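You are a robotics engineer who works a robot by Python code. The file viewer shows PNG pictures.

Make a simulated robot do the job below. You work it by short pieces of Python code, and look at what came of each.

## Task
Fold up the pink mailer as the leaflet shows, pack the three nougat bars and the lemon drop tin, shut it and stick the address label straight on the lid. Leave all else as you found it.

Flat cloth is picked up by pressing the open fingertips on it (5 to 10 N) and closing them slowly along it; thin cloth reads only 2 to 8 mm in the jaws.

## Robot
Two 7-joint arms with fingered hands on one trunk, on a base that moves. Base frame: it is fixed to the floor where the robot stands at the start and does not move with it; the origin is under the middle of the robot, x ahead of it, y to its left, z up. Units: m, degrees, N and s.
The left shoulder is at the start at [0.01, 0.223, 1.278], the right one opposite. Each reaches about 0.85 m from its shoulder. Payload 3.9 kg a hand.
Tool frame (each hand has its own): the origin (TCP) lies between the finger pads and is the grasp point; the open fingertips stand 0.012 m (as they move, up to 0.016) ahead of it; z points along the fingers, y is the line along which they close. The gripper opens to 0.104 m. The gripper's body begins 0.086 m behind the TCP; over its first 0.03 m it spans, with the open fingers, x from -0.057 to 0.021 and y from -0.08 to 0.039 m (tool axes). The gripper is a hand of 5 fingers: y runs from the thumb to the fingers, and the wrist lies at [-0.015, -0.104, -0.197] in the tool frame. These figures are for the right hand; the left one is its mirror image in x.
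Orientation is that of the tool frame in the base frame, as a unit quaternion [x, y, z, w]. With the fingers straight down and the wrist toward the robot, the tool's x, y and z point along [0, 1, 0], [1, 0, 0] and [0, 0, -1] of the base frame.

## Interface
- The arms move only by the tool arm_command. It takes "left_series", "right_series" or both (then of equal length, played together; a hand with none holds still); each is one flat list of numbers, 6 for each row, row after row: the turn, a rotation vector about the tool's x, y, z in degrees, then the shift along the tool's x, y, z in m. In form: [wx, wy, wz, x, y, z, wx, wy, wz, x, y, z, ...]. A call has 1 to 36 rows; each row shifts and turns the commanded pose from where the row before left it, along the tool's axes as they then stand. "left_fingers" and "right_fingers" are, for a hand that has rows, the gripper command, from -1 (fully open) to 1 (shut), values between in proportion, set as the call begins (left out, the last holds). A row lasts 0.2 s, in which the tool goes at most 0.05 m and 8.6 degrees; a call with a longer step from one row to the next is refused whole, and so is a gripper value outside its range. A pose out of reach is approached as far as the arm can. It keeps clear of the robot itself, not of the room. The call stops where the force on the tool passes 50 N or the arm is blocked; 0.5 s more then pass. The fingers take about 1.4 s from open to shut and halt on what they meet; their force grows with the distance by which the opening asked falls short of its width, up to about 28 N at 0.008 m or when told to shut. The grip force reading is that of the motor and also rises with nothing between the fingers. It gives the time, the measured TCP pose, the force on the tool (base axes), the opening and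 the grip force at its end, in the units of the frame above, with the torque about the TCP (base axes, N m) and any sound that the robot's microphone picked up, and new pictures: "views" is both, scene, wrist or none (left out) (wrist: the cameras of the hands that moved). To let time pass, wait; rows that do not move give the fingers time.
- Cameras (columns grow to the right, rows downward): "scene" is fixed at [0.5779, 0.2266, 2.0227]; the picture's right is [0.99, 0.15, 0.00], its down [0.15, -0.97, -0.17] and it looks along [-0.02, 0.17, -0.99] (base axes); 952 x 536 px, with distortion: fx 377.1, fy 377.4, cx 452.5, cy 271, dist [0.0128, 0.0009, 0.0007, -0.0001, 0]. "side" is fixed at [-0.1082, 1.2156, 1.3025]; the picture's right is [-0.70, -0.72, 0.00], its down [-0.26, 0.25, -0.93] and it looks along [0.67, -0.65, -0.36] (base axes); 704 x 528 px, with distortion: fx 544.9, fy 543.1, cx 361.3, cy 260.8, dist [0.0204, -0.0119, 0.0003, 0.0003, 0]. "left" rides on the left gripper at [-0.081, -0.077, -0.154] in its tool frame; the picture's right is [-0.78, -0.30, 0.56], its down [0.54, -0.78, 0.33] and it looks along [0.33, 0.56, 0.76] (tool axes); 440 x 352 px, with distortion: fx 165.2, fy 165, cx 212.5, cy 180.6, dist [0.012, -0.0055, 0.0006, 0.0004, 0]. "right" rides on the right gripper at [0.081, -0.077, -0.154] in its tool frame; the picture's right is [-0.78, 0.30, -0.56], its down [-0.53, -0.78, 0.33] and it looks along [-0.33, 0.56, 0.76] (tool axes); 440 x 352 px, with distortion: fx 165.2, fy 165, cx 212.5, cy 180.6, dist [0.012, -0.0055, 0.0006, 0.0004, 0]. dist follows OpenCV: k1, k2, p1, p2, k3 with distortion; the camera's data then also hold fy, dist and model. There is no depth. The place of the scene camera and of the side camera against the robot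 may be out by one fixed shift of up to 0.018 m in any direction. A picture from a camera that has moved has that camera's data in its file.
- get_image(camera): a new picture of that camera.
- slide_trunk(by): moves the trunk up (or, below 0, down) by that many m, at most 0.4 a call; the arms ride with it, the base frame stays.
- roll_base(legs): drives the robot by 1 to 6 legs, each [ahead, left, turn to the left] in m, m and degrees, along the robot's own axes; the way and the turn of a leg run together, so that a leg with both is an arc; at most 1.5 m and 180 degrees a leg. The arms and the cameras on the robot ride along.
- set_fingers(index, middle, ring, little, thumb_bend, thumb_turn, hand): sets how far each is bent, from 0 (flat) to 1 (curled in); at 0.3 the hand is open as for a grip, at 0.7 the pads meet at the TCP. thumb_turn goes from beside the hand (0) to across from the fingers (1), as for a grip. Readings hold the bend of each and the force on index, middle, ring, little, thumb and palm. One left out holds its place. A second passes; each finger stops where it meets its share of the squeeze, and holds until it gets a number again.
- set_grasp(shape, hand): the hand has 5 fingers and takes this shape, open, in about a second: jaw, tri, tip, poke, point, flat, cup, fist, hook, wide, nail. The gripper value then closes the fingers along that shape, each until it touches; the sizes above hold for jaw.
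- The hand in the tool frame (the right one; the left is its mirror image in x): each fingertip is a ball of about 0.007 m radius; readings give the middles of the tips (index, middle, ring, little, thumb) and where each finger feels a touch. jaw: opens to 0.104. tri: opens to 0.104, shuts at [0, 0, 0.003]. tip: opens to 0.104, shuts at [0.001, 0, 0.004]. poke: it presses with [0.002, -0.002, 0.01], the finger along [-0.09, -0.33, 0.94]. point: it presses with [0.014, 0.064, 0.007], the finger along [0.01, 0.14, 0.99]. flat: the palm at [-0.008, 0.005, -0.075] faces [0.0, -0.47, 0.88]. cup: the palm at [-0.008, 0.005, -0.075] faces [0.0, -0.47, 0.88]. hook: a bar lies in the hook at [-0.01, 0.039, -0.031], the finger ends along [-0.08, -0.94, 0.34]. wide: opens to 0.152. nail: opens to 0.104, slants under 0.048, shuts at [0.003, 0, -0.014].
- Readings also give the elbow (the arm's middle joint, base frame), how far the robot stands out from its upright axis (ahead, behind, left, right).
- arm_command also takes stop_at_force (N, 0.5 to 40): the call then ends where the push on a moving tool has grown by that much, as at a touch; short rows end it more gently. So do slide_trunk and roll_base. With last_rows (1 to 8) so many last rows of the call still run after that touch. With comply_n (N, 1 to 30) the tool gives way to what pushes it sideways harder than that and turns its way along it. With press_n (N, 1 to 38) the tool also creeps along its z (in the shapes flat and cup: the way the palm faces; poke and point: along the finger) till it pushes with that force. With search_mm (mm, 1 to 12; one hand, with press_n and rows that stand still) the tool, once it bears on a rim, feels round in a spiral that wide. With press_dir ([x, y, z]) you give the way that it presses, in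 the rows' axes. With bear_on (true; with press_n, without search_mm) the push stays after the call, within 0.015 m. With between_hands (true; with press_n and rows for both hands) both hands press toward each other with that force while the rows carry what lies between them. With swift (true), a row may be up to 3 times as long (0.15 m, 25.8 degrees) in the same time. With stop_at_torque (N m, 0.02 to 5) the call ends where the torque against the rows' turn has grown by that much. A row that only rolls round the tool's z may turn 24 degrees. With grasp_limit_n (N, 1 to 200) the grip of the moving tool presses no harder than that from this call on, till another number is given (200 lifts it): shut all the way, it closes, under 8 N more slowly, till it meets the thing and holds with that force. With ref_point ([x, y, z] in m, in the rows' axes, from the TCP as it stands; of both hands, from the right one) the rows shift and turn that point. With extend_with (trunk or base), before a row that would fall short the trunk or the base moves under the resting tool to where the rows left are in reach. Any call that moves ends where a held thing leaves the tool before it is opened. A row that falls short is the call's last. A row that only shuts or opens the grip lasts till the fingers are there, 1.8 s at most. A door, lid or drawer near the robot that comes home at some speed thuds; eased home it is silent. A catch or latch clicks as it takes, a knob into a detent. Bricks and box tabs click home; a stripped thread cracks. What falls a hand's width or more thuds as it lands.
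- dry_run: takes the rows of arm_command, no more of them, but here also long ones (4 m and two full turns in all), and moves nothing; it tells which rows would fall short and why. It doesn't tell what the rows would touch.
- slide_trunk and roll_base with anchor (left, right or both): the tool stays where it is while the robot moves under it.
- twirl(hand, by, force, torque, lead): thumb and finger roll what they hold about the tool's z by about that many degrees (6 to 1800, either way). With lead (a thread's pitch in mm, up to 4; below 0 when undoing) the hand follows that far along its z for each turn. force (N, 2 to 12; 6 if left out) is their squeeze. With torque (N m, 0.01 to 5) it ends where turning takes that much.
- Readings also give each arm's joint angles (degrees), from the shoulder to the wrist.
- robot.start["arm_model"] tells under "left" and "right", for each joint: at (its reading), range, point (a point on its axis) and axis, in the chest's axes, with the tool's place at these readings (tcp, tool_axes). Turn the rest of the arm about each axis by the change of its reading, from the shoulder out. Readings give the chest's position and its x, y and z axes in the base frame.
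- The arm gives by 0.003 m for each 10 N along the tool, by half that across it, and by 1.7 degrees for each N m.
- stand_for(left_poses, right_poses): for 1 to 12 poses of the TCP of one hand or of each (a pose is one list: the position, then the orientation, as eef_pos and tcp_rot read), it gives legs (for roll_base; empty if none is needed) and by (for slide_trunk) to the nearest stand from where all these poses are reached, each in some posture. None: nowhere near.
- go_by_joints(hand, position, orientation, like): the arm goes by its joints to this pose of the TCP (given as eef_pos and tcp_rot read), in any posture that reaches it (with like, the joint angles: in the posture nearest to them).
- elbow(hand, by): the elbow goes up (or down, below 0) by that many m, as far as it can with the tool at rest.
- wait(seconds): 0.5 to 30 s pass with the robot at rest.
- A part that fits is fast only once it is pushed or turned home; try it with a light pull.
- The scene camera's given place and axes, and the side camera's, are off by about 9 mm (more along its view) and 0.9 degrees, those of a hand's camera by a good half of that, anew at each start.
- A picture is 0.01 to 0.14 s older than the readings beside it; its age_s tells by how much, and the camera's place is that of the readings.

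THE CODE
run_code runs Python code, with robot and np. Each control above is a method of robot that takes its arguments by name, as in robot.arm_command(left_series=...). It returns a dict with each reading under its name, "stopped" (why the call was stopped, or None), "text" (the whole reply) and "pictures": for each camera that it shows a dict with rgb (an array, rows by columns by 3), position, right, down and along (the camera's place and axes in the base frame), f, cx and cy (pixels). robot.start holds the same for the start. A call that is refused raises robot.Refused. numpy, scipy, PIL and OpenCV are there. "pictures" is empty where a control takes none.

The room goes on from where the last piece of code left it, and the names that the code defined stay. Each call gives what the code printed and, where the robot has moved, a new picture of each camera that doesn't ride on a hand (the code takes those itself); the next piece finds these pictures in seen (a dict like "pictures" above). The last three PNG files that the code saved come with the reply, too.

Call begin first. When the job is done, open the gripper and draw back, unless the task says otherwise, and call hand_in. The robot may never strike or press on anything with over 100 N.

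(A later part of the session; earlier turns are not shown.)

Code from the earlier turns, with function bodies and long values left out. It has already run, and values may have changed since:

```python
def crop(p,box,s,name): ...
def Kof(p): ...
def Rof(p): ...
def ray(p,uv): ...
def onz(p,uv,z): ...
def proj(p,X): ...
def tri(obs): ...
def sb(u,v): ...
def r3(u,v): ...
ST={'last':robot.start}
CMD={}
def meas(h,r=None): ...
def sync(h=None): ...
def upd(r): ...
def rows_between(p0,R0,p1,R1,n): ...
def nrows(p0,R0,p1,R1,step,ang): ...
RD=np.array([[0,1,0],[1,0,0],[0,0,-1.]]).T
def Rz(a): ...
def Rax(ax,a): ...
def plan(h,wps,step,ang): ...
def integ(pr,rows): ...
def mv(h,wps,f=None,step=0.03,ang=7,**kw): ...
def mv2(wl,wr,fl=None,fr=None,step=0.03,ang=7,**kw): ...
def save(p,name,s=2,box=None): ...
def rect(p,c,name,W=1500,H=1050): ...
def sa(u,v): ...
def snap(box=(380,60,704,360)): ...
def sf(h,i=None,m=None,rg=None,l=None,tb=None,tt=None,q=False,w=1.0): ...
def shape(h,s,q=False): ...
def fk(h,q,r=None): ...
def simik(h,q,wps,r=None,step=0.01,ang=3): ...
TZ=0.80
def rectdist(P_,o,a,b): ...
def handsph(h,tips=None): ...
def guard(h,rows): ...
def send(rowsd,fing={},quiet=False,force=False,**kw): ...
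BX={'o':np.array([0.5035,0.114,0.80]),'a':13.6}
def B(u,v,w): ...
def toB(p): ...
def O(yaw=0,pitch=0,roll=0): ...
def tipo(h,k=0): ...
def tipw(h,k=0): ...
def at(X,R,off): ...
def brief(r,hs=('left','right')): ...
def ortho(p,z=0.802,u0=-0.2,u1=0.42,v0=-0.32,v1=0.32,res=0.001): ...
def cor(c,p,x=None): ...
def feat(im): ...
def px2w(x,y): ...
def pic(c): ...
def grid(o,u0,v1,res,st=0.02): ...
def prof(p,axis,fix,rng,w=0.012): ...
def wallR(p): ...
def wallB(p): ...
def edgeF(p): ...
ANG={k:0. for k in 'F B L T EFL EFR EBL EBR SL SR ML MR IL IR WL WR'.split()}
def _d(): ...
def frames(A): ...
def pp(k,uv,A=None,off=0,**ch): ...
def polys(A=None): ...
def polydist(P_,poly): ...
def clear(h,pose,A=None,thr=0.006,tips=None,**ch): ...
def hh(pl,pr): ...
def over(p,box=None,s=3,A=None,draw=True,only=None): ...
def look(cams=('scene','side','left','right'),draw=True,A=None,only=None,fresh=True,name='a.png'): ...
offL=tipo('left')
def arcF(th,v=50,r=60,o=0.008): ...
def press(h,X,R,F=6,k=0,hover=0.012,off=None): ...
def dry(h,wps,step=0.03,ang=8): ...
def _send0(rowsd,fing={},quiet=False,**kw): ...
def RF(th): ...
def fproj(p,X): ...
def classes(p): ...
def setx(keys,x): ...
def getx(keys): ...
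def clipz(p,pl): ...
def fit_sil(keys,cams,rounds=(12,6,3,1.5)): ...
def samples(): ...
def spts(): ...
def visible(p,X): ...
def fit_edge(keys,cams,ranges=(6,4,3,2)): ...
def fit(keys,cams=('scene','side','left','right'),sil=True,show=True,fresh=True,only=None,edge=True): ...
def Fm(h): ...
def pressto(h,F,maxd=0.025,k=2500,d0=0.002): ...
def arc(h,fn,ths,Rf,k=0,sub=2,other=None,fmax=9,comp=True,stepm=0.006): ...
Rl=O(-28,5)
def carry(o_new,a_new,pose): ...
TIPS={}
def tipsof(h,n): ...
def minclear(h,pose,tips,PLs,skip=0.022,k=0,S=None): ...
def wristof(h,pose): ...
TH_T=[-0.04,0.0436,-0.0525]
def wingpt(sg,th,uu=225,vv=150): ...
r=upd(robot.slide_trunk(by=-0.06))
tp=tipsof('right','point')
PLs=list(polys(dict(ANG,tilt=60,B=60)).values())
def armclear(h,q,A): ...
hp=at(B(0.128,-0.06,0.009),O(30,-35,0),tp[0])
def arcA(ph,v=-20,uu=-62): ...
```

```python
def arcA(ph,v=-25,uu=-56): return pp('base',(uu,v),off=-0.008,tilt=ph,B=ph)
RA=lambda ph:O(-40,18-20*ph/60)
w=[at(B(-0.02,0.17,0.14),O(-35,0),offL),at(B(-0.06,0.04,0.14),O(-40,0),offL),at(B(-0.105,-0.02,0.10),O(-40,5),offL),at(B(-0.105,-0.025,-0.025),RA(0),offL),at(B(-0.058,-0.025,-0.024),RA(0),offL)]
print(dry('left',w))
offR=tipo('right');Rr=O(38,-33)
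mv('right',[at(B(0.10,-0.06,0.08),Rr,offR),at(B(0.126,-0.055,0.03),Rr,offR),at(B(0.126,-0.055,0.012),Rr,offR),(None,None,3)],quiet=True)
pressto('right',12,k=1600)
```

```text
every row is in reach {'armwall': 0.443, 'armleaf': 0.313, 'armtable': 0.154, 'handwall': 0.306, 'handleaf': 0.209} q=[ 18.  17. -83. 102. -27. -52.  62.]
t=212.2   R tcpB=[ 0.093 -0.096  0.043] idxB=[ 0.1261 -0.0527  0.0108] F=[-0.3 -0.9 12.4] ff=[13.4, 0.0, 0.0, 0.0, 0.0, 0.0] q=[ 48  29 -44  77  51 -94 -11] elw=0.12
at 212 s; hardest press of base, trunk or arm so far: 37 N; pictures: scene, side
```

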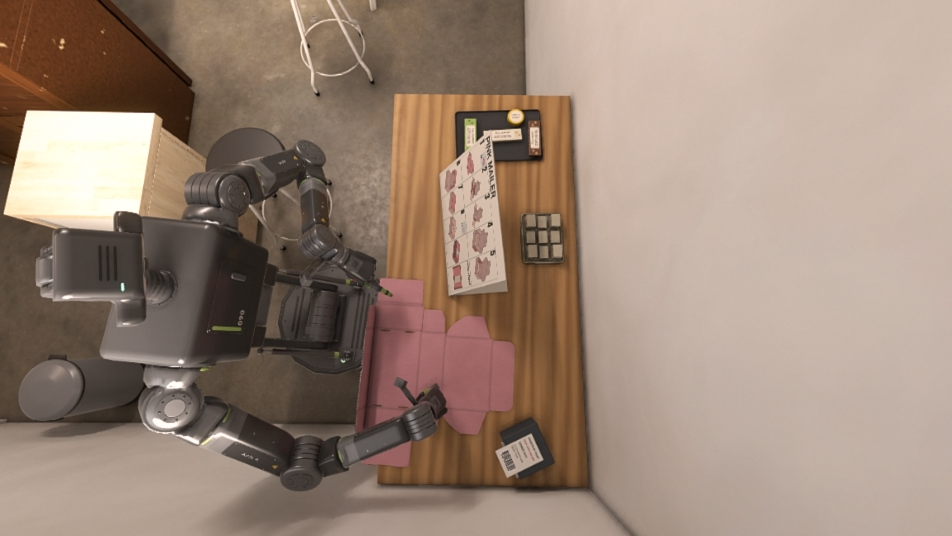

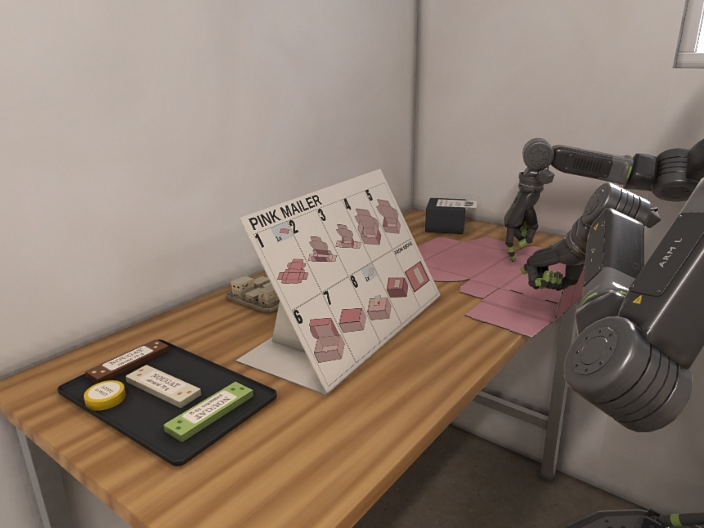

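```python
def pathclear(h,wps,A=None):
    rows,_=plan(h,wps,0.008,4);pr=CMD[h];S,nm=handsph(h);W=[]
    o='left' if h=='right' else 'right';So,_=handsph(o);Wo=So[:,:3]@CMD[o][1].T+CMD[o][0];hhm=9
    for w_ in rows:
        pr=integ(pr,[w_]);X=S[:,:3]@pr[1].T+pr[0];W.append(X);hhm=min(hhm,(np.linalg.norm(X[:,None]-Wo[None],axis=2)-S[:,3][:,None]-So[:,3][None]).min())
    W=np.concatenate(W);rad=np.tile(S[:,3],len(rows));best=(9,)
    ds={k:polydist(W,pl)-rad-0.001 for k,pl in polys(A).items()}
    ds['table']=np.hypot(np.maximum(-edgeF(W),0),np.maximum(np.maximum(W[:,2]-TZ,TZ-0.03-W[:,2]),0))-rad
    for k,d in ds.items():
        i=d.argmin()
        if d[i]<best[0]: best=(round(float(d[i]),4),k,nm[i%len(nm)],f'{i//len(nm)}/{len(rows)}')
    return best,round(float(hhm),3)
def go(h,wps,m=0.003,mh=0.008,**kw):
    b,hm=pathclear(h,wps)
    if b[0]<m or hm<mh: raise RuntimeError(f'path {h}: {b} hand-hand {hm}')
    return mv(h,wps,**kw)
go('left',w,step=0.025)
OFF0={'left':offL,'right':offR}
arc('left',arcA,[-2,10,20,30,40,50,60],RA,other='right',comp=False)
ANG['tilt']=58;ANG['B']=58
fit('x y a tilt B L F',show=True)
```

```text
t=216.9   L tcpB=[-0.114  0.039 -0.079] idxB=[-0.0572 -0.024  -0.0257] F=[-0.1  0.3  0.2] ff=[0.0, 0.0, 0.0, 0.0, 0.1, 0.0] q=[ 18  16 -82 101 -26 -52  61]
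-2 tip [-56. -26. -12.] err [-1. -1. -0.] F [-0.7  0.1 -0.7] [0.7, 0.1, 0.1, 0.1, 0.0] ('o', array([-2. , -1.4, 13.6])) []
10 tip [-56. -26.  16.] err [-1. -1. -0.] F [-1.2  0.3 -1.4] [1.4, 0.0, 0.1, 0.0, 0.0] ('o', array([-2.4, -1.9, 14.8])) []
20 tip [-44. -26.  47.] err [ 6. -1.  8.] F [-1.4 -0.3 -2. ] [1.9, 0.0, 0.1, 0.0, 0.1] ('o', array([ 0.2, -1. , 14.6])) []
30 tip [-43. -26.  58.] err [-0. -1. -2.] F [-2.1 -0.1 -1.3] [1.6, 0.1, 0.0, 0.0, 0.1] ('o', array([ 1.8, -0.3, 13.2])) []
40 tip [-36. -28.  75.] err [-6. -3. -6.] F [-1.4 -0.2 -1.4] [1.7, 0.1, 0.0, 0.1, 0.0] ('o', array([ 1.6,  0.4, 13.3])) []
50 tip [-22. -26.  90.] err [-7. -1. -8.] F [-1.7 -0.6 -1.4] [1.4, 0.0, 0.0, 0.0, 0.1] ('o', array([ 1.7,  0.4, 13.1])) []
60 tip [ -4. -28. 105.] err [-7. -3. -7.] F [-1.9 -0.3 -1.1] [1.6, 0.0, 0.0, 0.0, 0.1] ('o', array([ 1.7,  0.4, 13.1])) []
fit (1234, 0.55) [0.4171 0.1017 0.8   ] 3.5 {'F': 79.3, 'B': 57.4, 'L': 0.7, 'tilt': 57.6}
at 234 s; hardest press of base, trunk or arm so far: 37 N; pictures: scene, side, a.png
```

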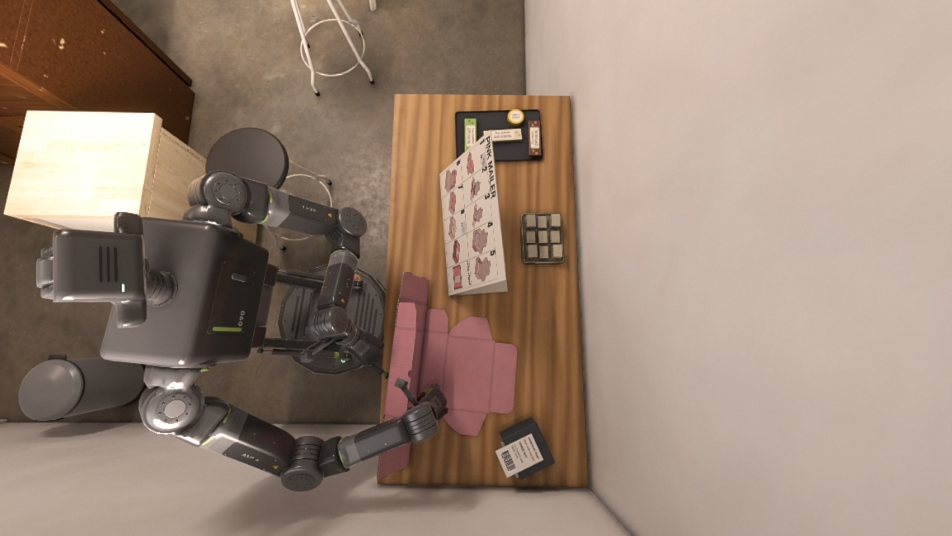

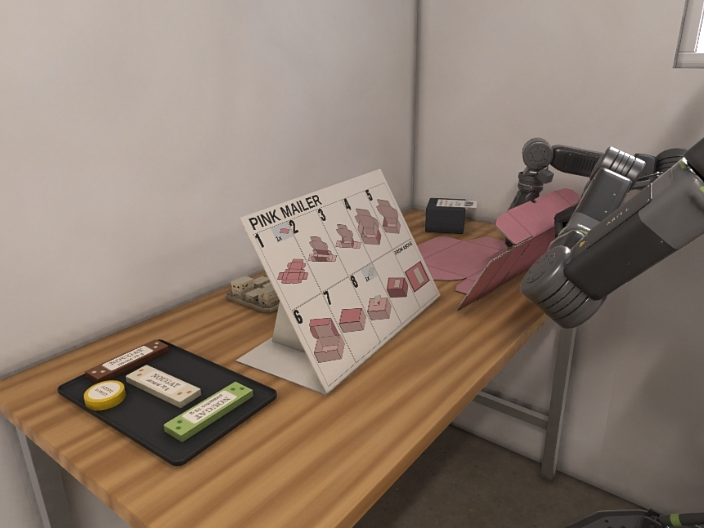

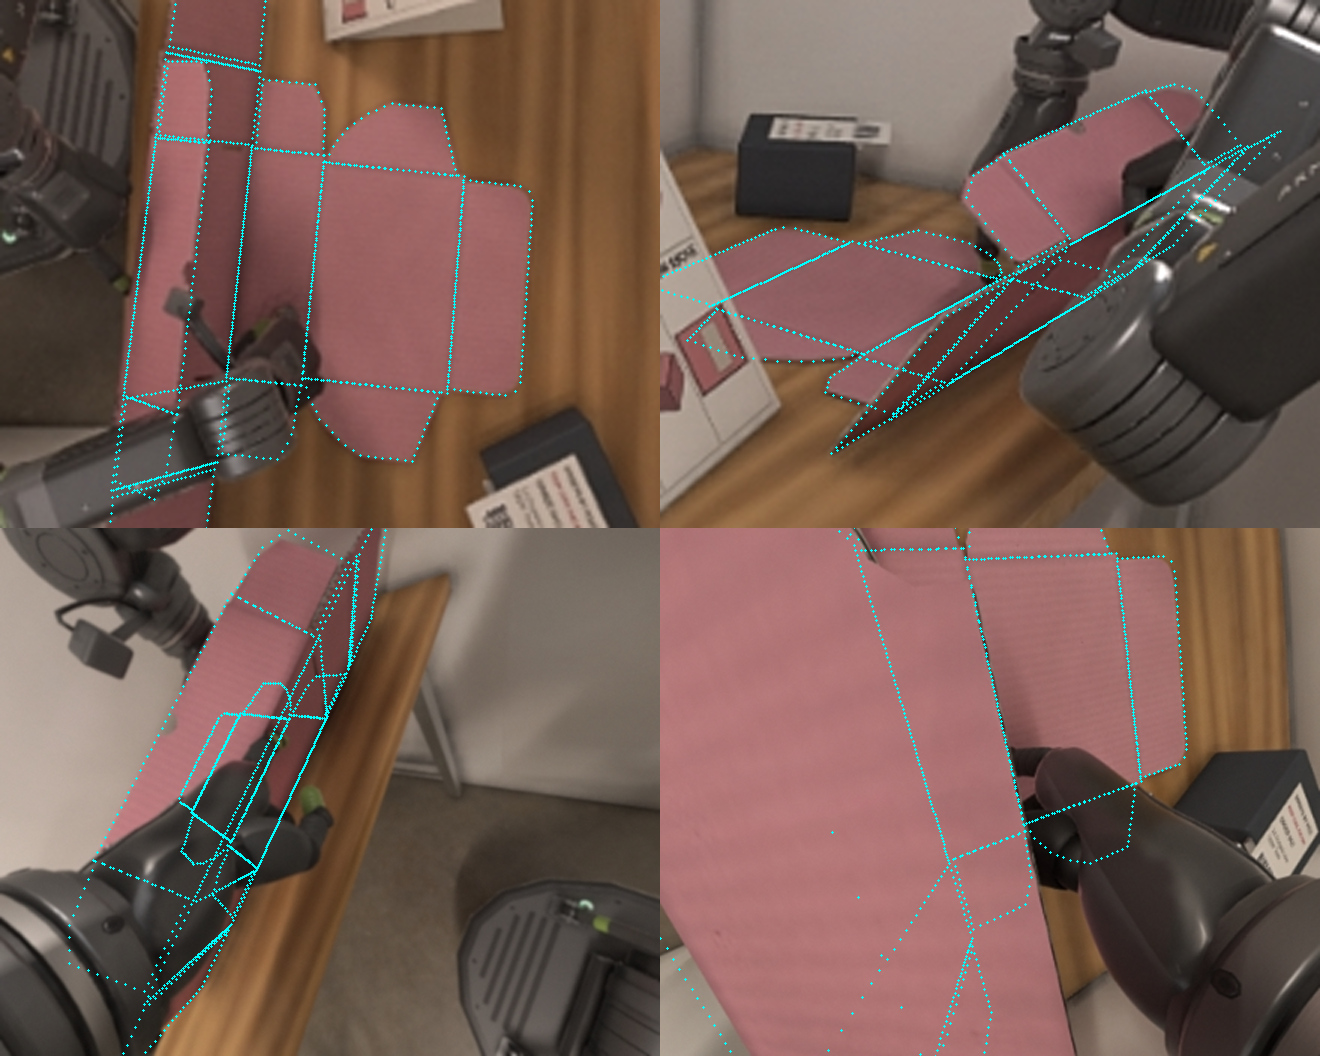

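```python
r=upd(robot.wait(seconds=1));print(r['right_finger forces'],r.get('right_touch'),r['right_mean force'],r['right_moment'],r['left_finger forces'],r['left_mean force'])
print(clear('right',meas('right'),thr=0.03))
fit('tilt B F',show=False)
```

```text
[12.8, 0.0, 0.0, 0.0, 0.0, 0.1] [[0.0102, 0.0686, 0.0047], None, None, None, None] [1.7, 1.29, 12.4] [0.64, -0.51, -0.03] [1.3, 0.1, 0.0, 0.0, 0.0, 0.0] [-1.39, -0.33, -0.93]
{'F:cam': 16, 'B:idx': 1, 'L:idx': 23, 'table:idx': 3}
fit (1440, 0.51) [0.4171 0.1017 0.8   ] 3.5 {'F': 87.0, 'B': 55.7, 'L': 0.7, 'tilt': 55.7}
at 236 s; hardest press of base, trunk or arm so far: 37 N; pictures: scene, side
```

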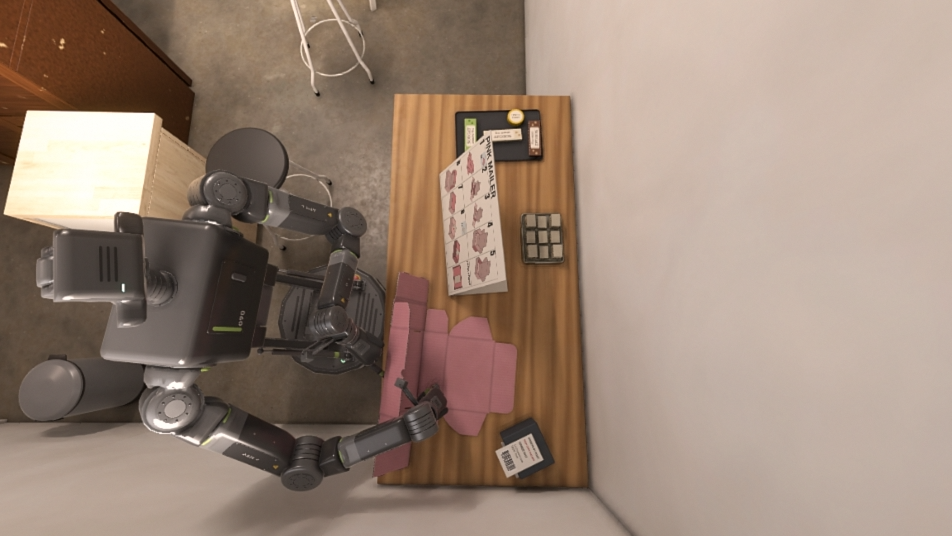

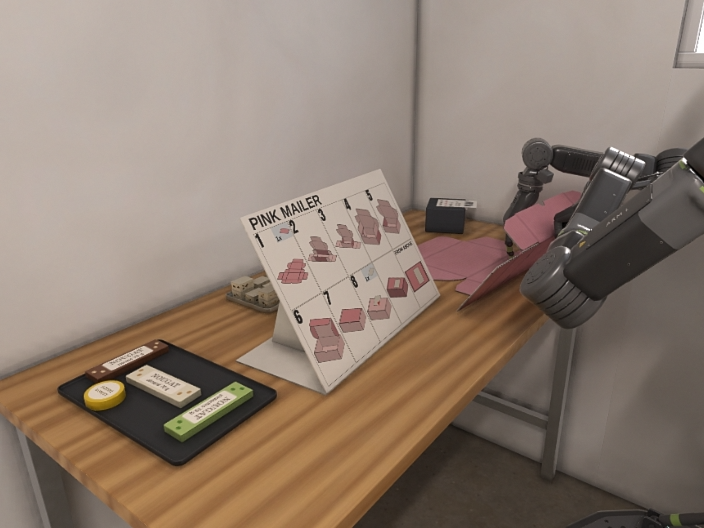

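```python
print(ST['last']['left_fingertips'][0],offL)
arc('left',arcA,[62,66,70],RA,other='right',comp=False)
fit('tilt B F',show=False)
mv('left',[at(arcA(t),RA(t),offL) for t in (60,50,40,30,22)]+[at(B(-0.11,-0.01,0.05),RA(22),offL)],step=0.01)
ANG['tilt']=ANG['B']=32
fit('tilt B F',show=False)
p,R=CMD['right'];mv('right',[(p+[0,0,0.03],R),(p+[0,0,0.15],R)],step=0.015,quiet=True)
fit('x y a tilt B L F')
```

```text
[-0.0059, 0.0947, -0.0222] [-0.0115  0.0968 -0.0239]
62 tip [  7. -23. 111.] err [-1.  2. -4.] F [-1.3 -0.  -0.7] [1.7, 0.0, 0.0, 0.0, 0.0] ('o', array([ 1.8,  0.7, 13. ])) []
66 tip [ 18. -25. 121.] err [ 3. -0.  2.] F [-1.4 -0.1 -0.7] [1.5, 0.0, 0.0, 0.0, 0.1] ('o', array([ 1.1,  0.6, 13.2])) []
70 tip [ 18. -37. 127.] err [ -6. -12.   4.] F [-2.1 -0.1 -1.1] [4.2, 0.1, 0.1, 0.0, 0.1] ('o', array([ 2.1,  0.6, 13.3])) []
fit (1262, 0.5) [0.4171 0.1017 0.8   ] 3.5 {'F': 82.9, 'B': 68.8, 'L': 0.7, 'tilt': 68.9}
t=246.1   L tcpB=[-0.173  0.056  0.007] idxB=[-0.1114 -0.0099  0.05  ] F=[0.3 0.3 0.1] ff=[0.1, 0.0, 0.0, 0.0, 0.0, 0.0] q=[ 19  18 -83 124 -14 -74  50]
fit (1643, 0.5) [0.4171 0.1017 0.8   ] 3.5 {'F': 83.7, 'B': 42.0, 'L': 0.7, 'tilt': 42.2}
fit (2045, 0.52) [0.4147 0.1037 0.8   ] 3.35 {'F': 84.1, 'B': 43.0, 'L': 0.1, 'tilt': 42.4}
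at 249 s; hardest press of base, trunk or arm so far: 37 N; pictures: scene, side, a.png
```

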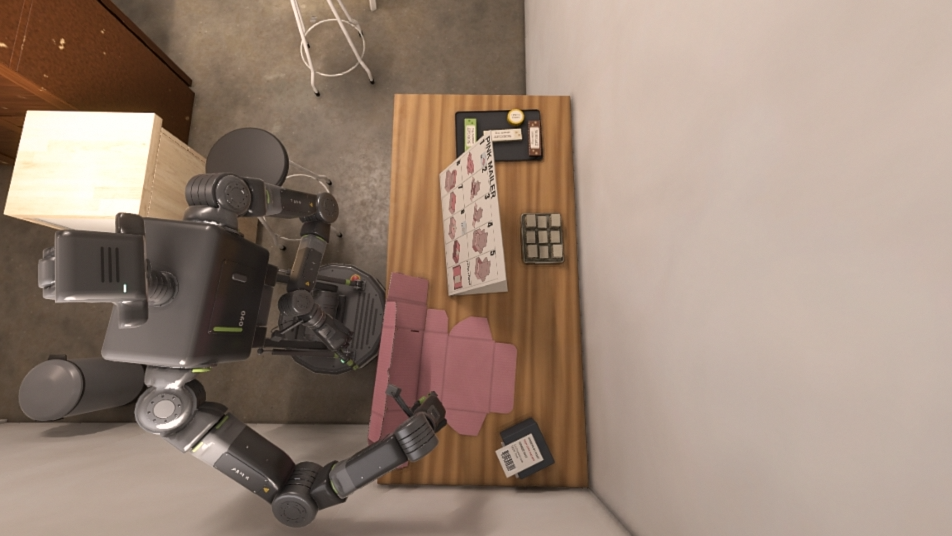

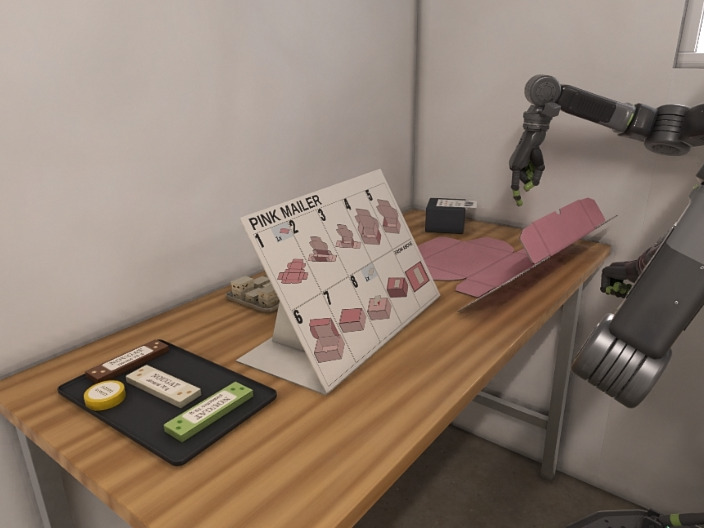

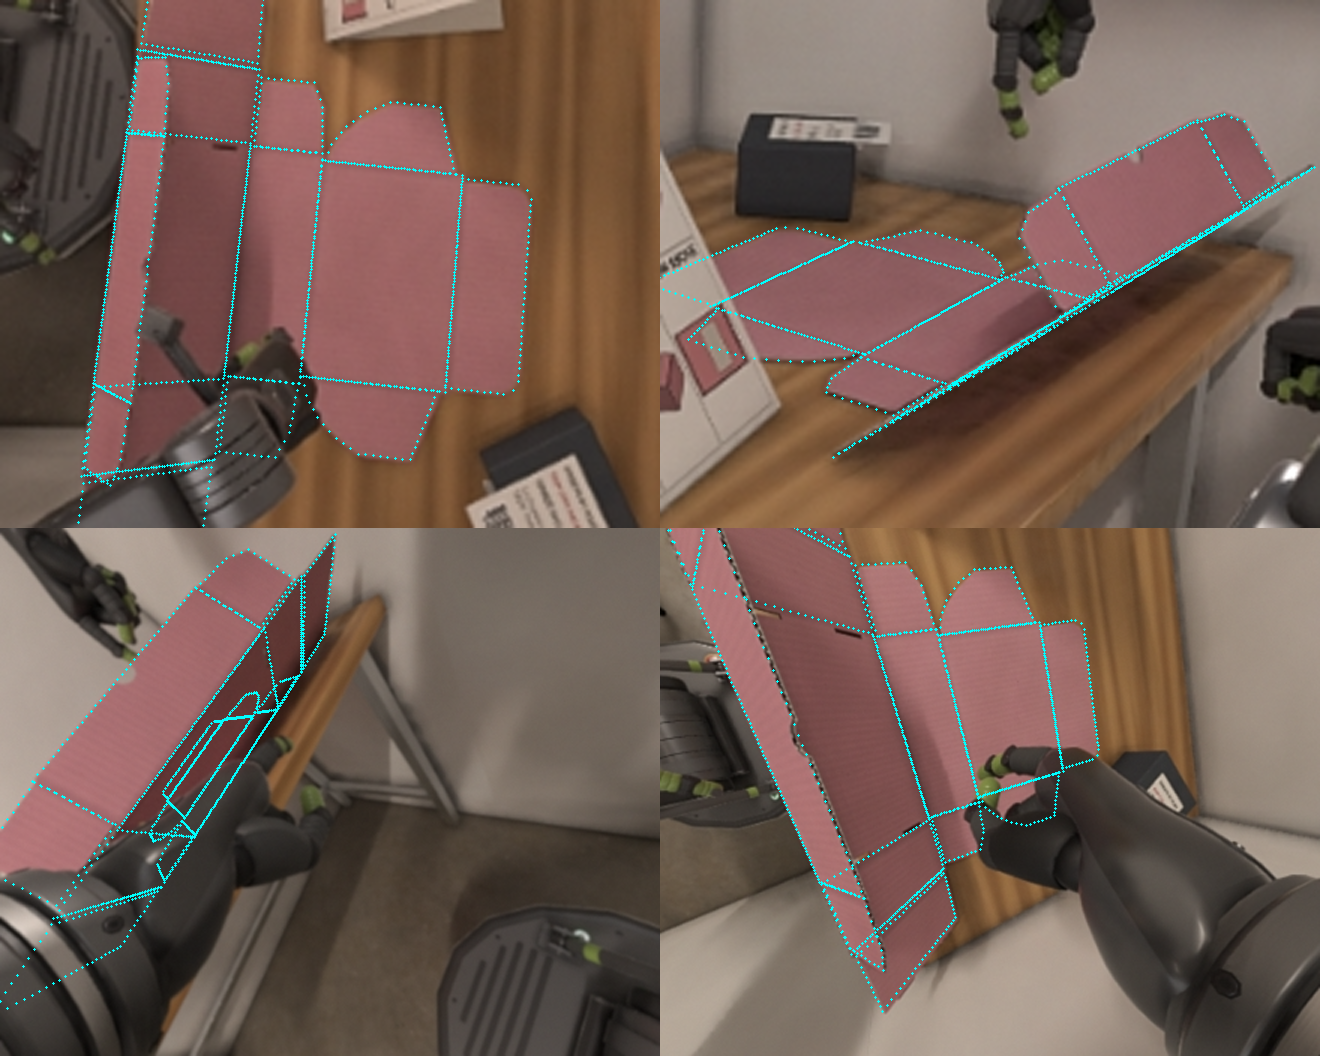

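```python
brief(ST['last'],('right',))
go('right',[(B(0.05,-0.08,0.24),O(5,-10))])
Rl=O(-25,-28)
def arcS(ph): return pp('SL',(-52,228),off=0.008,tilt=ph,B=42)
w=[at(B(-0.11,-0.0,0.22),O(-35,-5),offL),at(B(-0.03,0.12,0.24),O(-25,-15),offL),at(arcS(42)+[0,0,0.05],Rl,offL),at(arcS(42)+[0,0,0.006],Rl,offL)]
print(pathclear('left',w),dry('left',w))
for ph in (42,20,0): print(clear('left',at(arcS(ph),Rl,offL),tilt=ph))
```

```text
t=248.6   R tcpB=[ 0.094 -0.101  0.187] idxB=[ 0.1248 -0.0561  0.1538] F=[-0.7  1.   0. ] ff=[0.1, 0.0, 0.0, 0.1, 0.0, 0.1] q=[  69   36  -55   82   69 -104   -2] elw=0.09
Traceback (most recent call last):
  File "code36", line 3, in <module>
    go('right',[(B(0.05,-0.08,0.24),O(5,-10))])
    ~~^^^^^^^^^^^^^^^^^^^^^^^^^^^^^^^^^^^^^^^^^
  File "code33", line 17, in go
    return mv(h,wps,**kw)
  File "code5", line 36, in mv
    rows,_=plan(h,wps,step,ang); return send({h:rows},{h:f},**kw)
                                        ~~~~^^^^^^^^^^^^^^^^^^^^^
  File "code11", line 51, in send
    if bad and not force: raise RuntimeError(f'guard {h} {bad} q={q}')
                          ^^^^^^^^^^^^^^^^^^^^^^^^^^^^^^^^^^^^^^^^^^^^
RuntimeError: guard right {'armwall': -0.009} q=[  61.1584   47.7421  -44.5402  116.8792   59.1931 -100.7856   46.3189]
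at 249 s; hardest press of base, trunk or arm so far: 37 N; pictures: none, as the robot has not moved
```

```python
def elb(h,by):
    r=upd(robot.elbow(hand=h,by=by));brief(r,(h,));print('   elbow',r[h+'_elbow']);return r
elb('right',-0.08)
go('right',[(B(0.10,-0.06,0.20),O(15,-20))])
elb('right',-0.10)
go('right',[(B(0.10,-0.05,0.25),O(0,0))])
Rl=O(-25,-28)
def arcS(ph): return pp('SL',(-52,228),off=0.008,tilt=ph,B=42)
w=[at(B(-0.11,-0.0,0.22),O(-35,-5),offL),at(B(-0.03,0.12,0.24),O(-25,-15),offL),at(arcS(42)+[0,0,0.05],Rl,offL),at(arcS(42)+[0,0,0.006],Rl,offL)]
print(pathclear('left',w),dry('left',w))
for ph in (42,20,0): print(clear('left',at(arcS(ph),Rl,offL),tilt=ph))
```

```text
t=249.7  ['right hand out of reach, approached as far as the arm can: row 1'] R tcpB=[ 0.094 -0.1    0.187] idxB=[ 0.1253 -0.0556  0.1537] F=[ 0.4 -0.2 -0.6] ff=[0.0, 0.1, 0.0, 0.0, 0.0, 0.0] q=[  59   28  -36   82   53 -115   -8] elw=0.13
   elbow [0.3081, -0.1282, 1.0741]
t=250.9   R tcpB=[ 0.1   -0.061  0.2  ] idxB=[ 0.153  -0.0325  0.1792] F=[-0.2  0.3 -0.2] ff=[0.0, 0.0, 0.0, 0.0, 0.1, 0.0] q=[  60   35  -43   95   56 -102   26] elw=0.09
t=251.9  ['right hand out of reach, approached as far as the arm can: row 1'] R tcpB=[ 0.1   -0.061  0.2  ] idxB=[ 0.153  -0.0322  0.1788] F=[ 0.3  0.7 -0.1] ff=[0.0, 0.1, 0.0, 0.0, 0.0, 0.1] q=[  51   22  -24   95   40 -114   15] elw=0.15
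   elbow [0.2909, -0.1025, 1.0376]
t=253.9   R tcpB=[ 0.1   -0.05   0.248] idxB=[ 0.1622 -0.0353  0.2487] F=[ 0.2  0.3 -0.1] ff=[0.1, 0.0, 0.1, 0.1, 0.0, 0.0] q=[  53   32  -32  114   37 -106   41] elw=0.11
((0.005, 'IL', 'idx', '64/65'), 0.149) every row is in reach {'armwall': 0.45, 'armleaf': 0.264, 'armtable': 0.154, 'handwall': 0.332, 'handleaf': 0.181} q=[  52.   43.  -61.  130.   61. -101.   50.]
{'IL:idx': 1}
{'IL:idx': 2}
{'IL:idx': 2, 'table:idx': 4}
at 254 s; hardest press of base, trunk or arm so far: 37 N; pictures: scene, side
```

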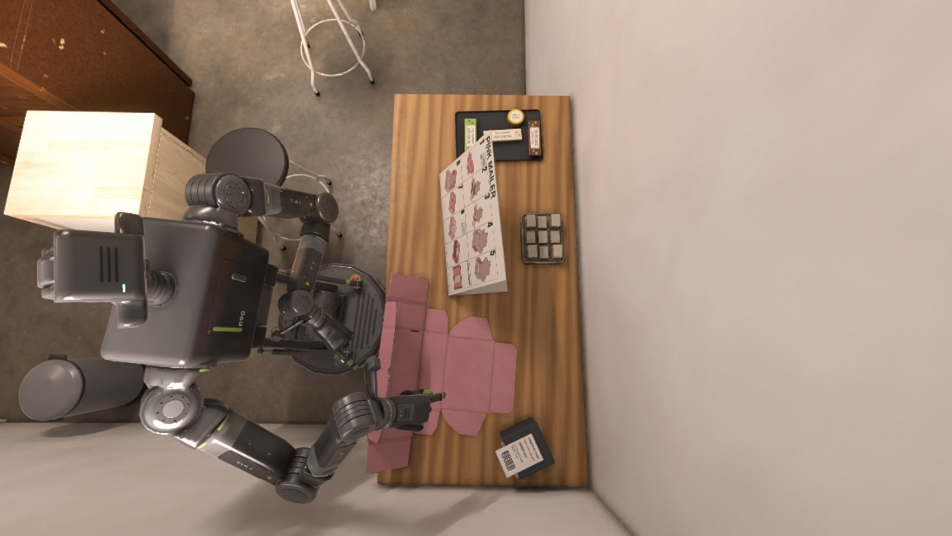

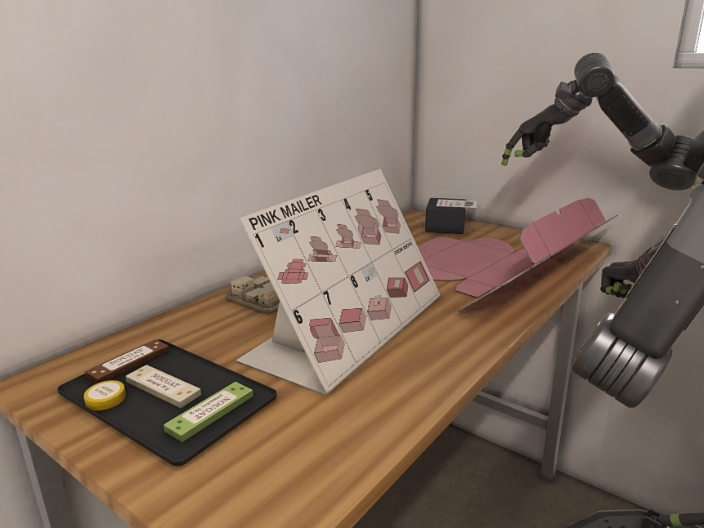

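```python
go('left',w)
mv('left',[at(arcS(t),Rl,offL) for t in (42,36,30,24,18,12,6,2)]+[(None,None,3)],step=0.005)
ANG['tilt']=0;ANG['B']=38
fit('x y a B L F')
```

```text
t=258.9   L tcpB=[-0.097  0.277  0.123] idxB=[-0.0143  0.2259  0.1008] F=[-0.7 -0.1 -0.1] ff=[0.1, 0.1, 0.1, 0.0, 0.0, 0.0] q=[ 71  47 -83 129  67 -87  57]
t=264.0   L tcpB=[-0.136  0.278  0.036] idxB=[-0.0535  0.2271  0.0137] F=[-0.3 -0.1 -0.2] ff=[0.0, 0.0, 0.0, 0.1, 0.1, 0.0] q=[ 59  47 -91 130  50 -81  60]
fit (1757, 0.53) [0.4151 0.1024 0.8   ] 3.47 {'F': 84.1, 'B': 39.0, 'L': -0.8}
at 264 s; hardest press of base, trunk or arm so far: 37 N; pictures: scene, side, a.png
```

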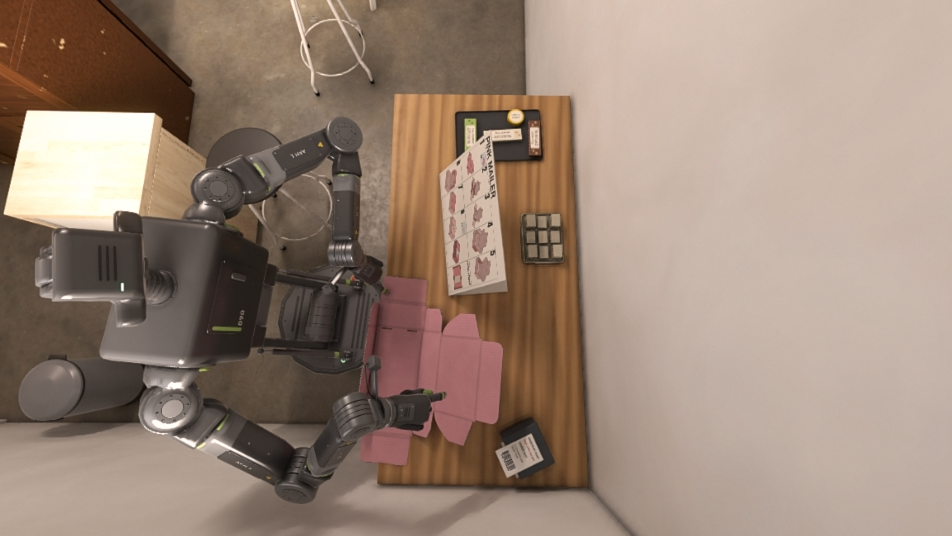

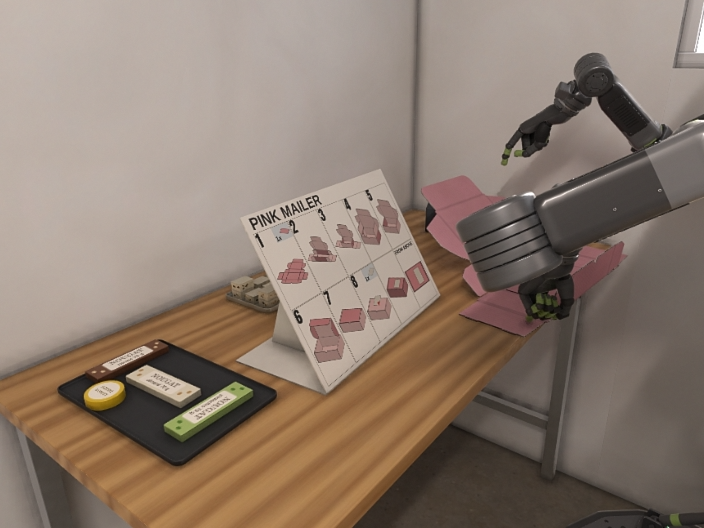

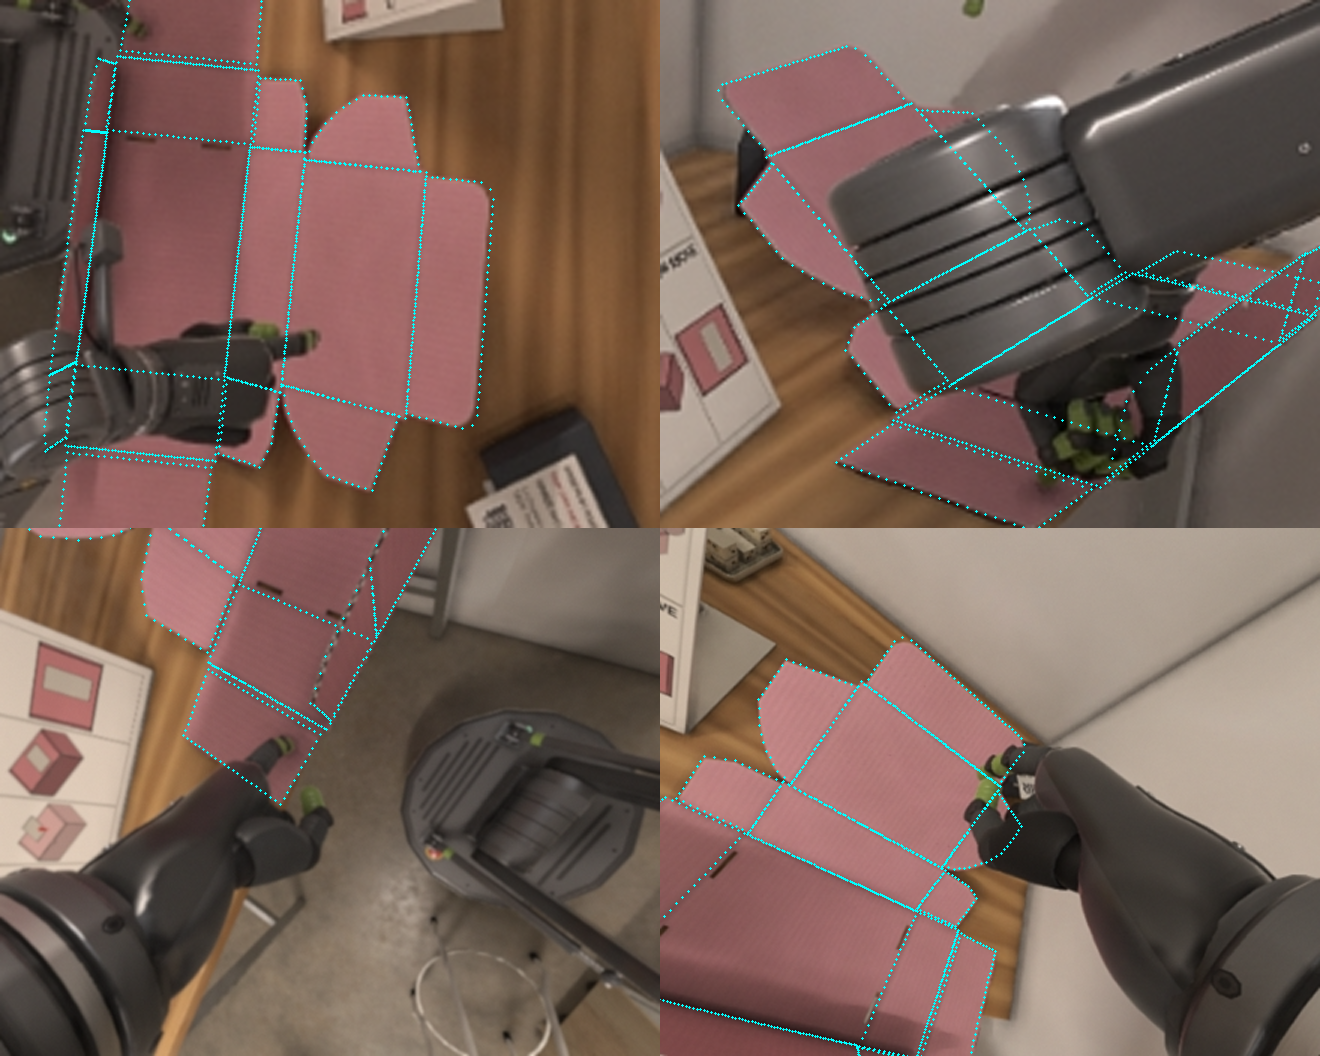

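```python
p,R=CMD['left'];mv('left',[(p+[0,0,0.12],R)],quiet=True)
go('left',[at(B(-0.01,0.11,0.15),O(-45,-8),offL)],quiet=True)
elb('left',-0.06)
shape('left','point',q=True);offL=tipo('left')
shape('right','jaw',q=True);sf('right',0.73,0.73,0.73,0.73,0.05,1)
r=upd(robot.slide_trunk(by=0.05));r=upd(robot.roll_base(legs=[[0.065,0.02,0]]));sync();brief(r);print(r['robot x, y, heading'],r['chest position'],r['stands out'])
for yaw in (-35,-50,-65):
    print(yaw,[clear('left',at(B(0.028,0.09,0.009),O(yaw,pit),offL),B=118,L=20,thr=0.012) for pit in (-5,-15)])
offR=tipo('right',1)
def pullB(t,uu=356,v=0):
    L=min(19,(t-39)*19/27) if t>39 else 0
    return pp('T',(uu,v),off=-0.008,B=t,L=L,T=L/6),dict(B=t,L=L,T=L/6)
RB=lambda t:O(5,5+(t-39)*0.2)
for t in (39,52,66,85,100):
    X,A=pullB(t);ps=at(X,RB(t),offR);print(t,toB(X),clear('right',ps,**A),wristof('right',ps))
```

```text
t=267.9   L tcpB=[-0.071  0.187  0.139] idxB=[-0.0104  0.109   0.1511] F=[0.2 0.2 0.3] ff=[0.0, 0.0, 0.1, 0.1, 0.0, 0.0] q=[ 56  36 -68 131  49 -86  40]
   elbow [0.2348, 0.6347, 1.0654]
[0.72, 0.64, 0.69, 0.62, 0.02, 0.99] [[0.0064, 0.0033, 0.0013], [-0.0108, 0.0158, 0.0026], [-0.0277, 0.0111, -0.0018], [-0.0446, 0.0165, -0.0089], [0.0019, -0.0758, -0.0063]] [0.1, 0.0, 0.0, 0.0, 0.1, 0.0]
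t=277.4   L tcpB=[-0.005  0.209  0.19 ] idxB=[0.0294 0.1567 0.1814] F=[-0.2 -0.2  0.8] ff=[0.1, 0.0, 0.0, 0.0, 0.0, 0.0] q=[ 48  32 -60 131  47 -92  34]
  R tcpB=[ 0.164 -0.03   0.3  ] idxB=[ 0.1632 -0.0254  0.3004] F=[-0.5 -0.7 -0.3] ff=[0.1, 0.0, 0.0, 0.0, 0.1, 0.1] q=[  49   28  -28  113   33 -108   36] elw=0.14
[0.0769, 0.2435, 3.1] [0.0483, 0.2431, 1.2664] [0.542, 0.309, 0.459, 0.446]
-35 [{'base:idx': 0, 'B:idx': 9, 'L:palm': 5, 'L:idx': 7, 'L:mid': 10, 'T:cam': 0, 'EBL:palm': 12, 'EBL:lit': 10, 'WL:wrist': -16, 'WL:palm': -21, 'WL:idx': 6, 'WL:lit': 0, 'WL:ring': -8, 'WL:mid': -1, 'WL:thumb': 1, 'table:idx': 2}, {'base:idx': 0, 'B:palm': 9, 'B:idx': 4, 'B:mid': 10, 'L:palm': -8, 'L:idx': -5, 'L:mid': 0, 'L:thumb': 5, 'T:cam': -13, 'EBL:palm': 8, 'EBL:lit': 6, 'EBL:ring': 7, 'EBL:mid': 10, 'WL:wrist': 6, 'WL:palm': -14, 'WL:idx': -4, 'WL:lit': -7, 'WL:ring': -4, 'WL:mid': -11, 'WL:thumb': -17, 'table:idx': 2}]
-50 [{'base:idx': 0, 'B:palm': 10, 'B:idx': 8, 'B:mid': 11, 'L:palm': 4, 'L:idx': 4, 'L:mid': 10, 'EBL:palm': 3, 'EBL:lit': -5, 'EBL:ring': 0, 'EBL:mid': 8, 'WL:wrist': -1, 'WL:palm': -16, 'WL:idx': 1, 'WL:lit': 11, 'WL:ring': -2, 'WL:mid': -8, 'WL:thumb': -11, 'table:idx': 2}, {'base:idx': 0, 'B:palm': 3, 'B:idx': 3, 'B:mid': 4, 'L:palm': -9, 'L:idx': -8, 'L:mid': 1, 'L:thumb': 9, 'T:cam': -6, 'EBL:palm': 4, 'EBL:lit': -5, 'EBL:ring': -3, 'EBL:mid': 3, 'WL:palm': -9, 'WL:idx': -8, 'WL:lit': 8, 'WL:ring': -4, 'WL:mid': -7, 'WL:thumb': -14, 'table:idx': 2}]
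-65 [{'base:idx': 0, 'B:palm': 4, 'B:idx': 6, 'B:mid': 5, 'L:palm': 3, 'L:idx': 1, 'L:mid': 9, 'EBL:palm': -1, 'EBL:idx': 9, 'EBL:lit': -8, 'EBL:ring': -7, 'EBL:mid': -1, 'WL:palm': -13, 'WL:idx': -4, 'WL:ring': 8, 'WL:mid': -9, 'WL:thumb': -16, 'table:idx': 2}, {'base:idx': 0, 'B:palm': 1, 'B:idx': 2, 'B:ring': 11, 'B:mid': -1, 'L:palm': -10, 'L:idx': -9, 'L:mid': 2, 'L:thumb': 11, 'EBL:palm': 1, 'EBL:idx': 10, 'EBL:lit': -1, 'EBL:ring': -9, 'EBL:mid': -6, 'WL:palm': -13, 'WL:idx': -12, 'WL:ring': 7, 'WL:mid': -7, 'WL:thumb': -12, 'table:idx': 2}]
39 [ 0.2989 -0.      0.1704] {'T:idx': -3, 'T:lit': 0, 'T:ring': -3, 'T:mid': 0} [0.5934 0.0985 1.1563]
52 [ 0.2279 -0.      0.2355] {'T:idx': -2, 'T:ring': -1, 'T:mid': 0} [0.5144 0.093  1.2157]
66 [0.1314 0.     0.2724] {'T:idx': -3, 'T:ring': 0, 'T:mid': 0} [0.4095 0.0859 1.2461]
85 [0.0401 0.     0.2753] {'T:idx': -3, 'T:ring': 1, 'T:mid': 0} [0.3073 0.0787 1.2394]
100 [-0.0296 -0.      0.2564] {'T:idx': -3, 'T:ring': 2, 'T:mid': 0} [0.2294 0.0732 1.2125]
at 277 s; hardest press of base, trunk or arm so far: 37 N; pictures: scene, side
```

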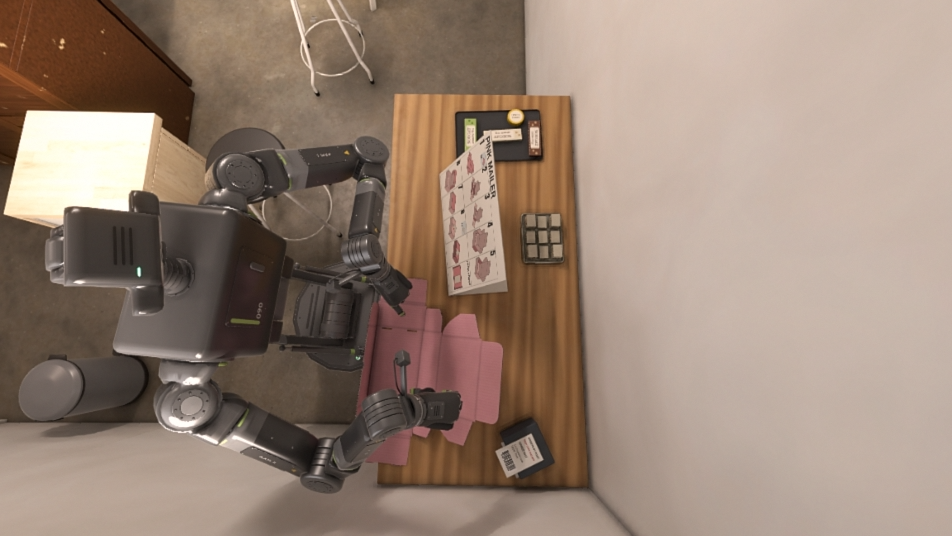

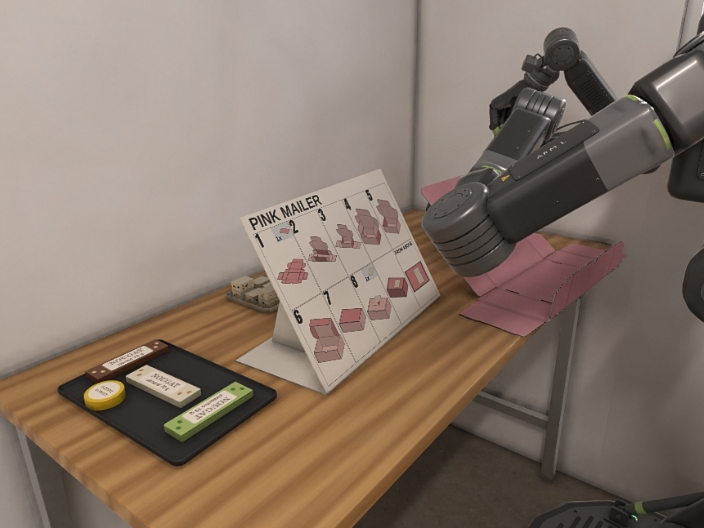

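```python
for yaw in (-40,-60):
    print(yaw,[clear('left',at(B(0.015,0.15,0.009),O(yaw,pit),offL),B=118,L=20,thr=0.008) for pit in (0,-8)])
RB=lambda t:O(-(t-39)*0.5,5+(t-39)*0.15)
X,A=pullB(39)
wpre=[at(B(0.35,0,0.26),RB(39),offR),at(B(0.345,0,0.168),RB(39),offR),at(X+[0,0,-0.004],RB(39),offR)]
print(pathclear('right',wpre))
print(dry('right',wpre))
print(dry('right',wpre+[at(pullB(t)[0],RB(t),offR) for t in (52,66,80,90,100)],step=0.04))
```

```text
-40 [{'SL:idx': 0, 'table:idx': 2}, {'SL:idx': 0, 'WL:palm': 2, 'table:idx': 2}]
-60 [{'SL:idx': 0, 'table:idx': 2}, {'SL:idx': 0, 'WL:palm': 6, 'table:idx': 2}]
((-0.004, 'T', 'ring', '42/43'), 0.173)
every row is in reach {'armwall': 0.099, 'armleaf': 0.248, 'armtable': 0.224, 'handwall': 0.192, 'handleaf': 0.162} q=[ 48.  18. -38.  79.  18. -74.  32.]
right hand would fall short: row 21, 22 (row 21: joint 4, 6 at its end (1 is at the shoulder); short by 0.019 m and 2.0 degrees; the last pose is in reach with the trunk moved by -0.2 m; with extend_with the robot looks for a place from which the rows are in reach) {'armwall': 0.096, 'armleaf': 0.248, 'armtable': 0.179, 'handwall': 0.192, 'handleaf': 0.162} q=[  16.    1.  -47.  144.  -52. -115.   32.]
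at 277 s; hardest press of base, trunk or arm so far: 37 N; pictures: scene, side
```

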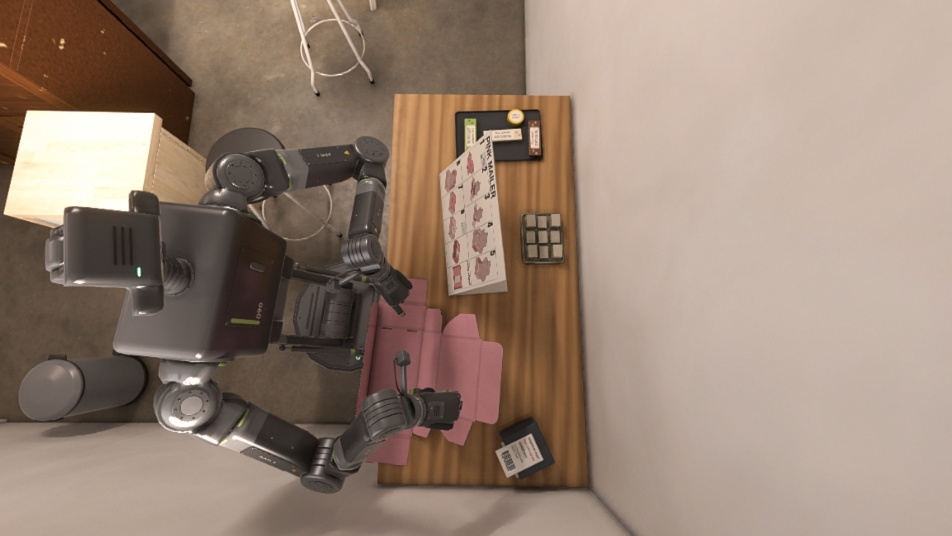

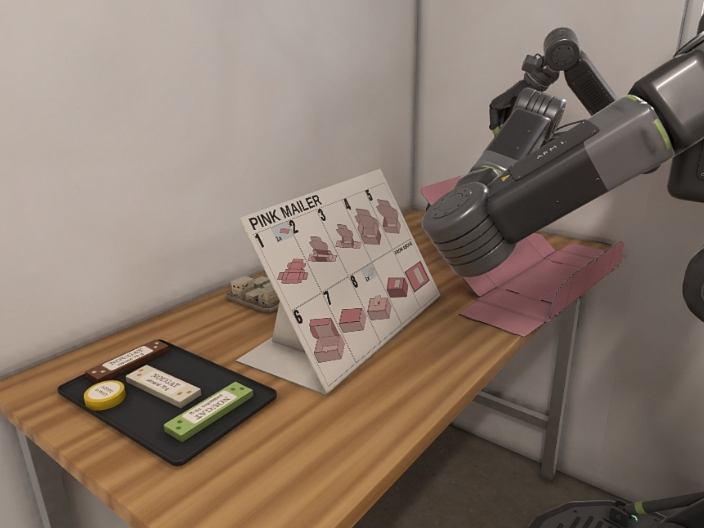

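```python
r=upd(robot.roll_base(legs=[[-0.07,0,0]]));sync();print(r['robot x, y, heading'])
RB=lambda t:O(-(t-39)*0.3,12+(t-39)*0.05)
X,A=pullB(39)
wpre=[at(B(0.33,0,0.25),RB(39),offR),at(B(0.338,0,0.17),RB(39),offR),at(X+[0,0,-0.006],RB(39),offR)]
print(pathclear('right',wpre))
print(dry('right',wpre+[at(pullB(t)[0],RB(t),offR) for t in (52,66,80,90,100,110,118)],step=0.04))
for t in (39,66,90,118):
    X,A=pullB(t);ps=at(X,RB(t),offR);print(t,clear('right',ps,**A),hh(ps,at(B(0.015,0.15,0.009),O(-50,-3),offL)))
```

```text
[0.0048, 0.2395, 3.0]
((-0.0053, 'T', 'ring', '46/47'), 0.194)
right hand would fall short: row 24, 25, 26 (row 24: joint 4, 6 at its end (1 is at the shoulder); short by 0.01 m and 1.0 degrees; the last pose is in reach with the trunk moved by -0.3 m; with extend_with the robot looks for a place from which the rows are in reach) {'armwall': 0.101, 'armleaf': 0.252, 'armtable': 0.239, 'handwall': 0.208, 'handleaf': 0.167} q=[   9.   16.  -50.  144.  -39. -115.   49.]
39 {'T:idx': -5, 'T:lit': -6, 'T:ring': -7, 'T:mid': -2} 0.272
66 {'T:idx': 1, 'T:ring': -4, 'T:mid': 0} 0.234
90 {'T:idx': 2, 'T:ring': -4, 'T:mid': 0} 0.201
118 {'T:idx': 2, 'T:ring': -2, 'T:mid': 0} 0.164
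at 279 s; hardest press of base, trunk or arm so far: 37 N; pictures: scene, side
```

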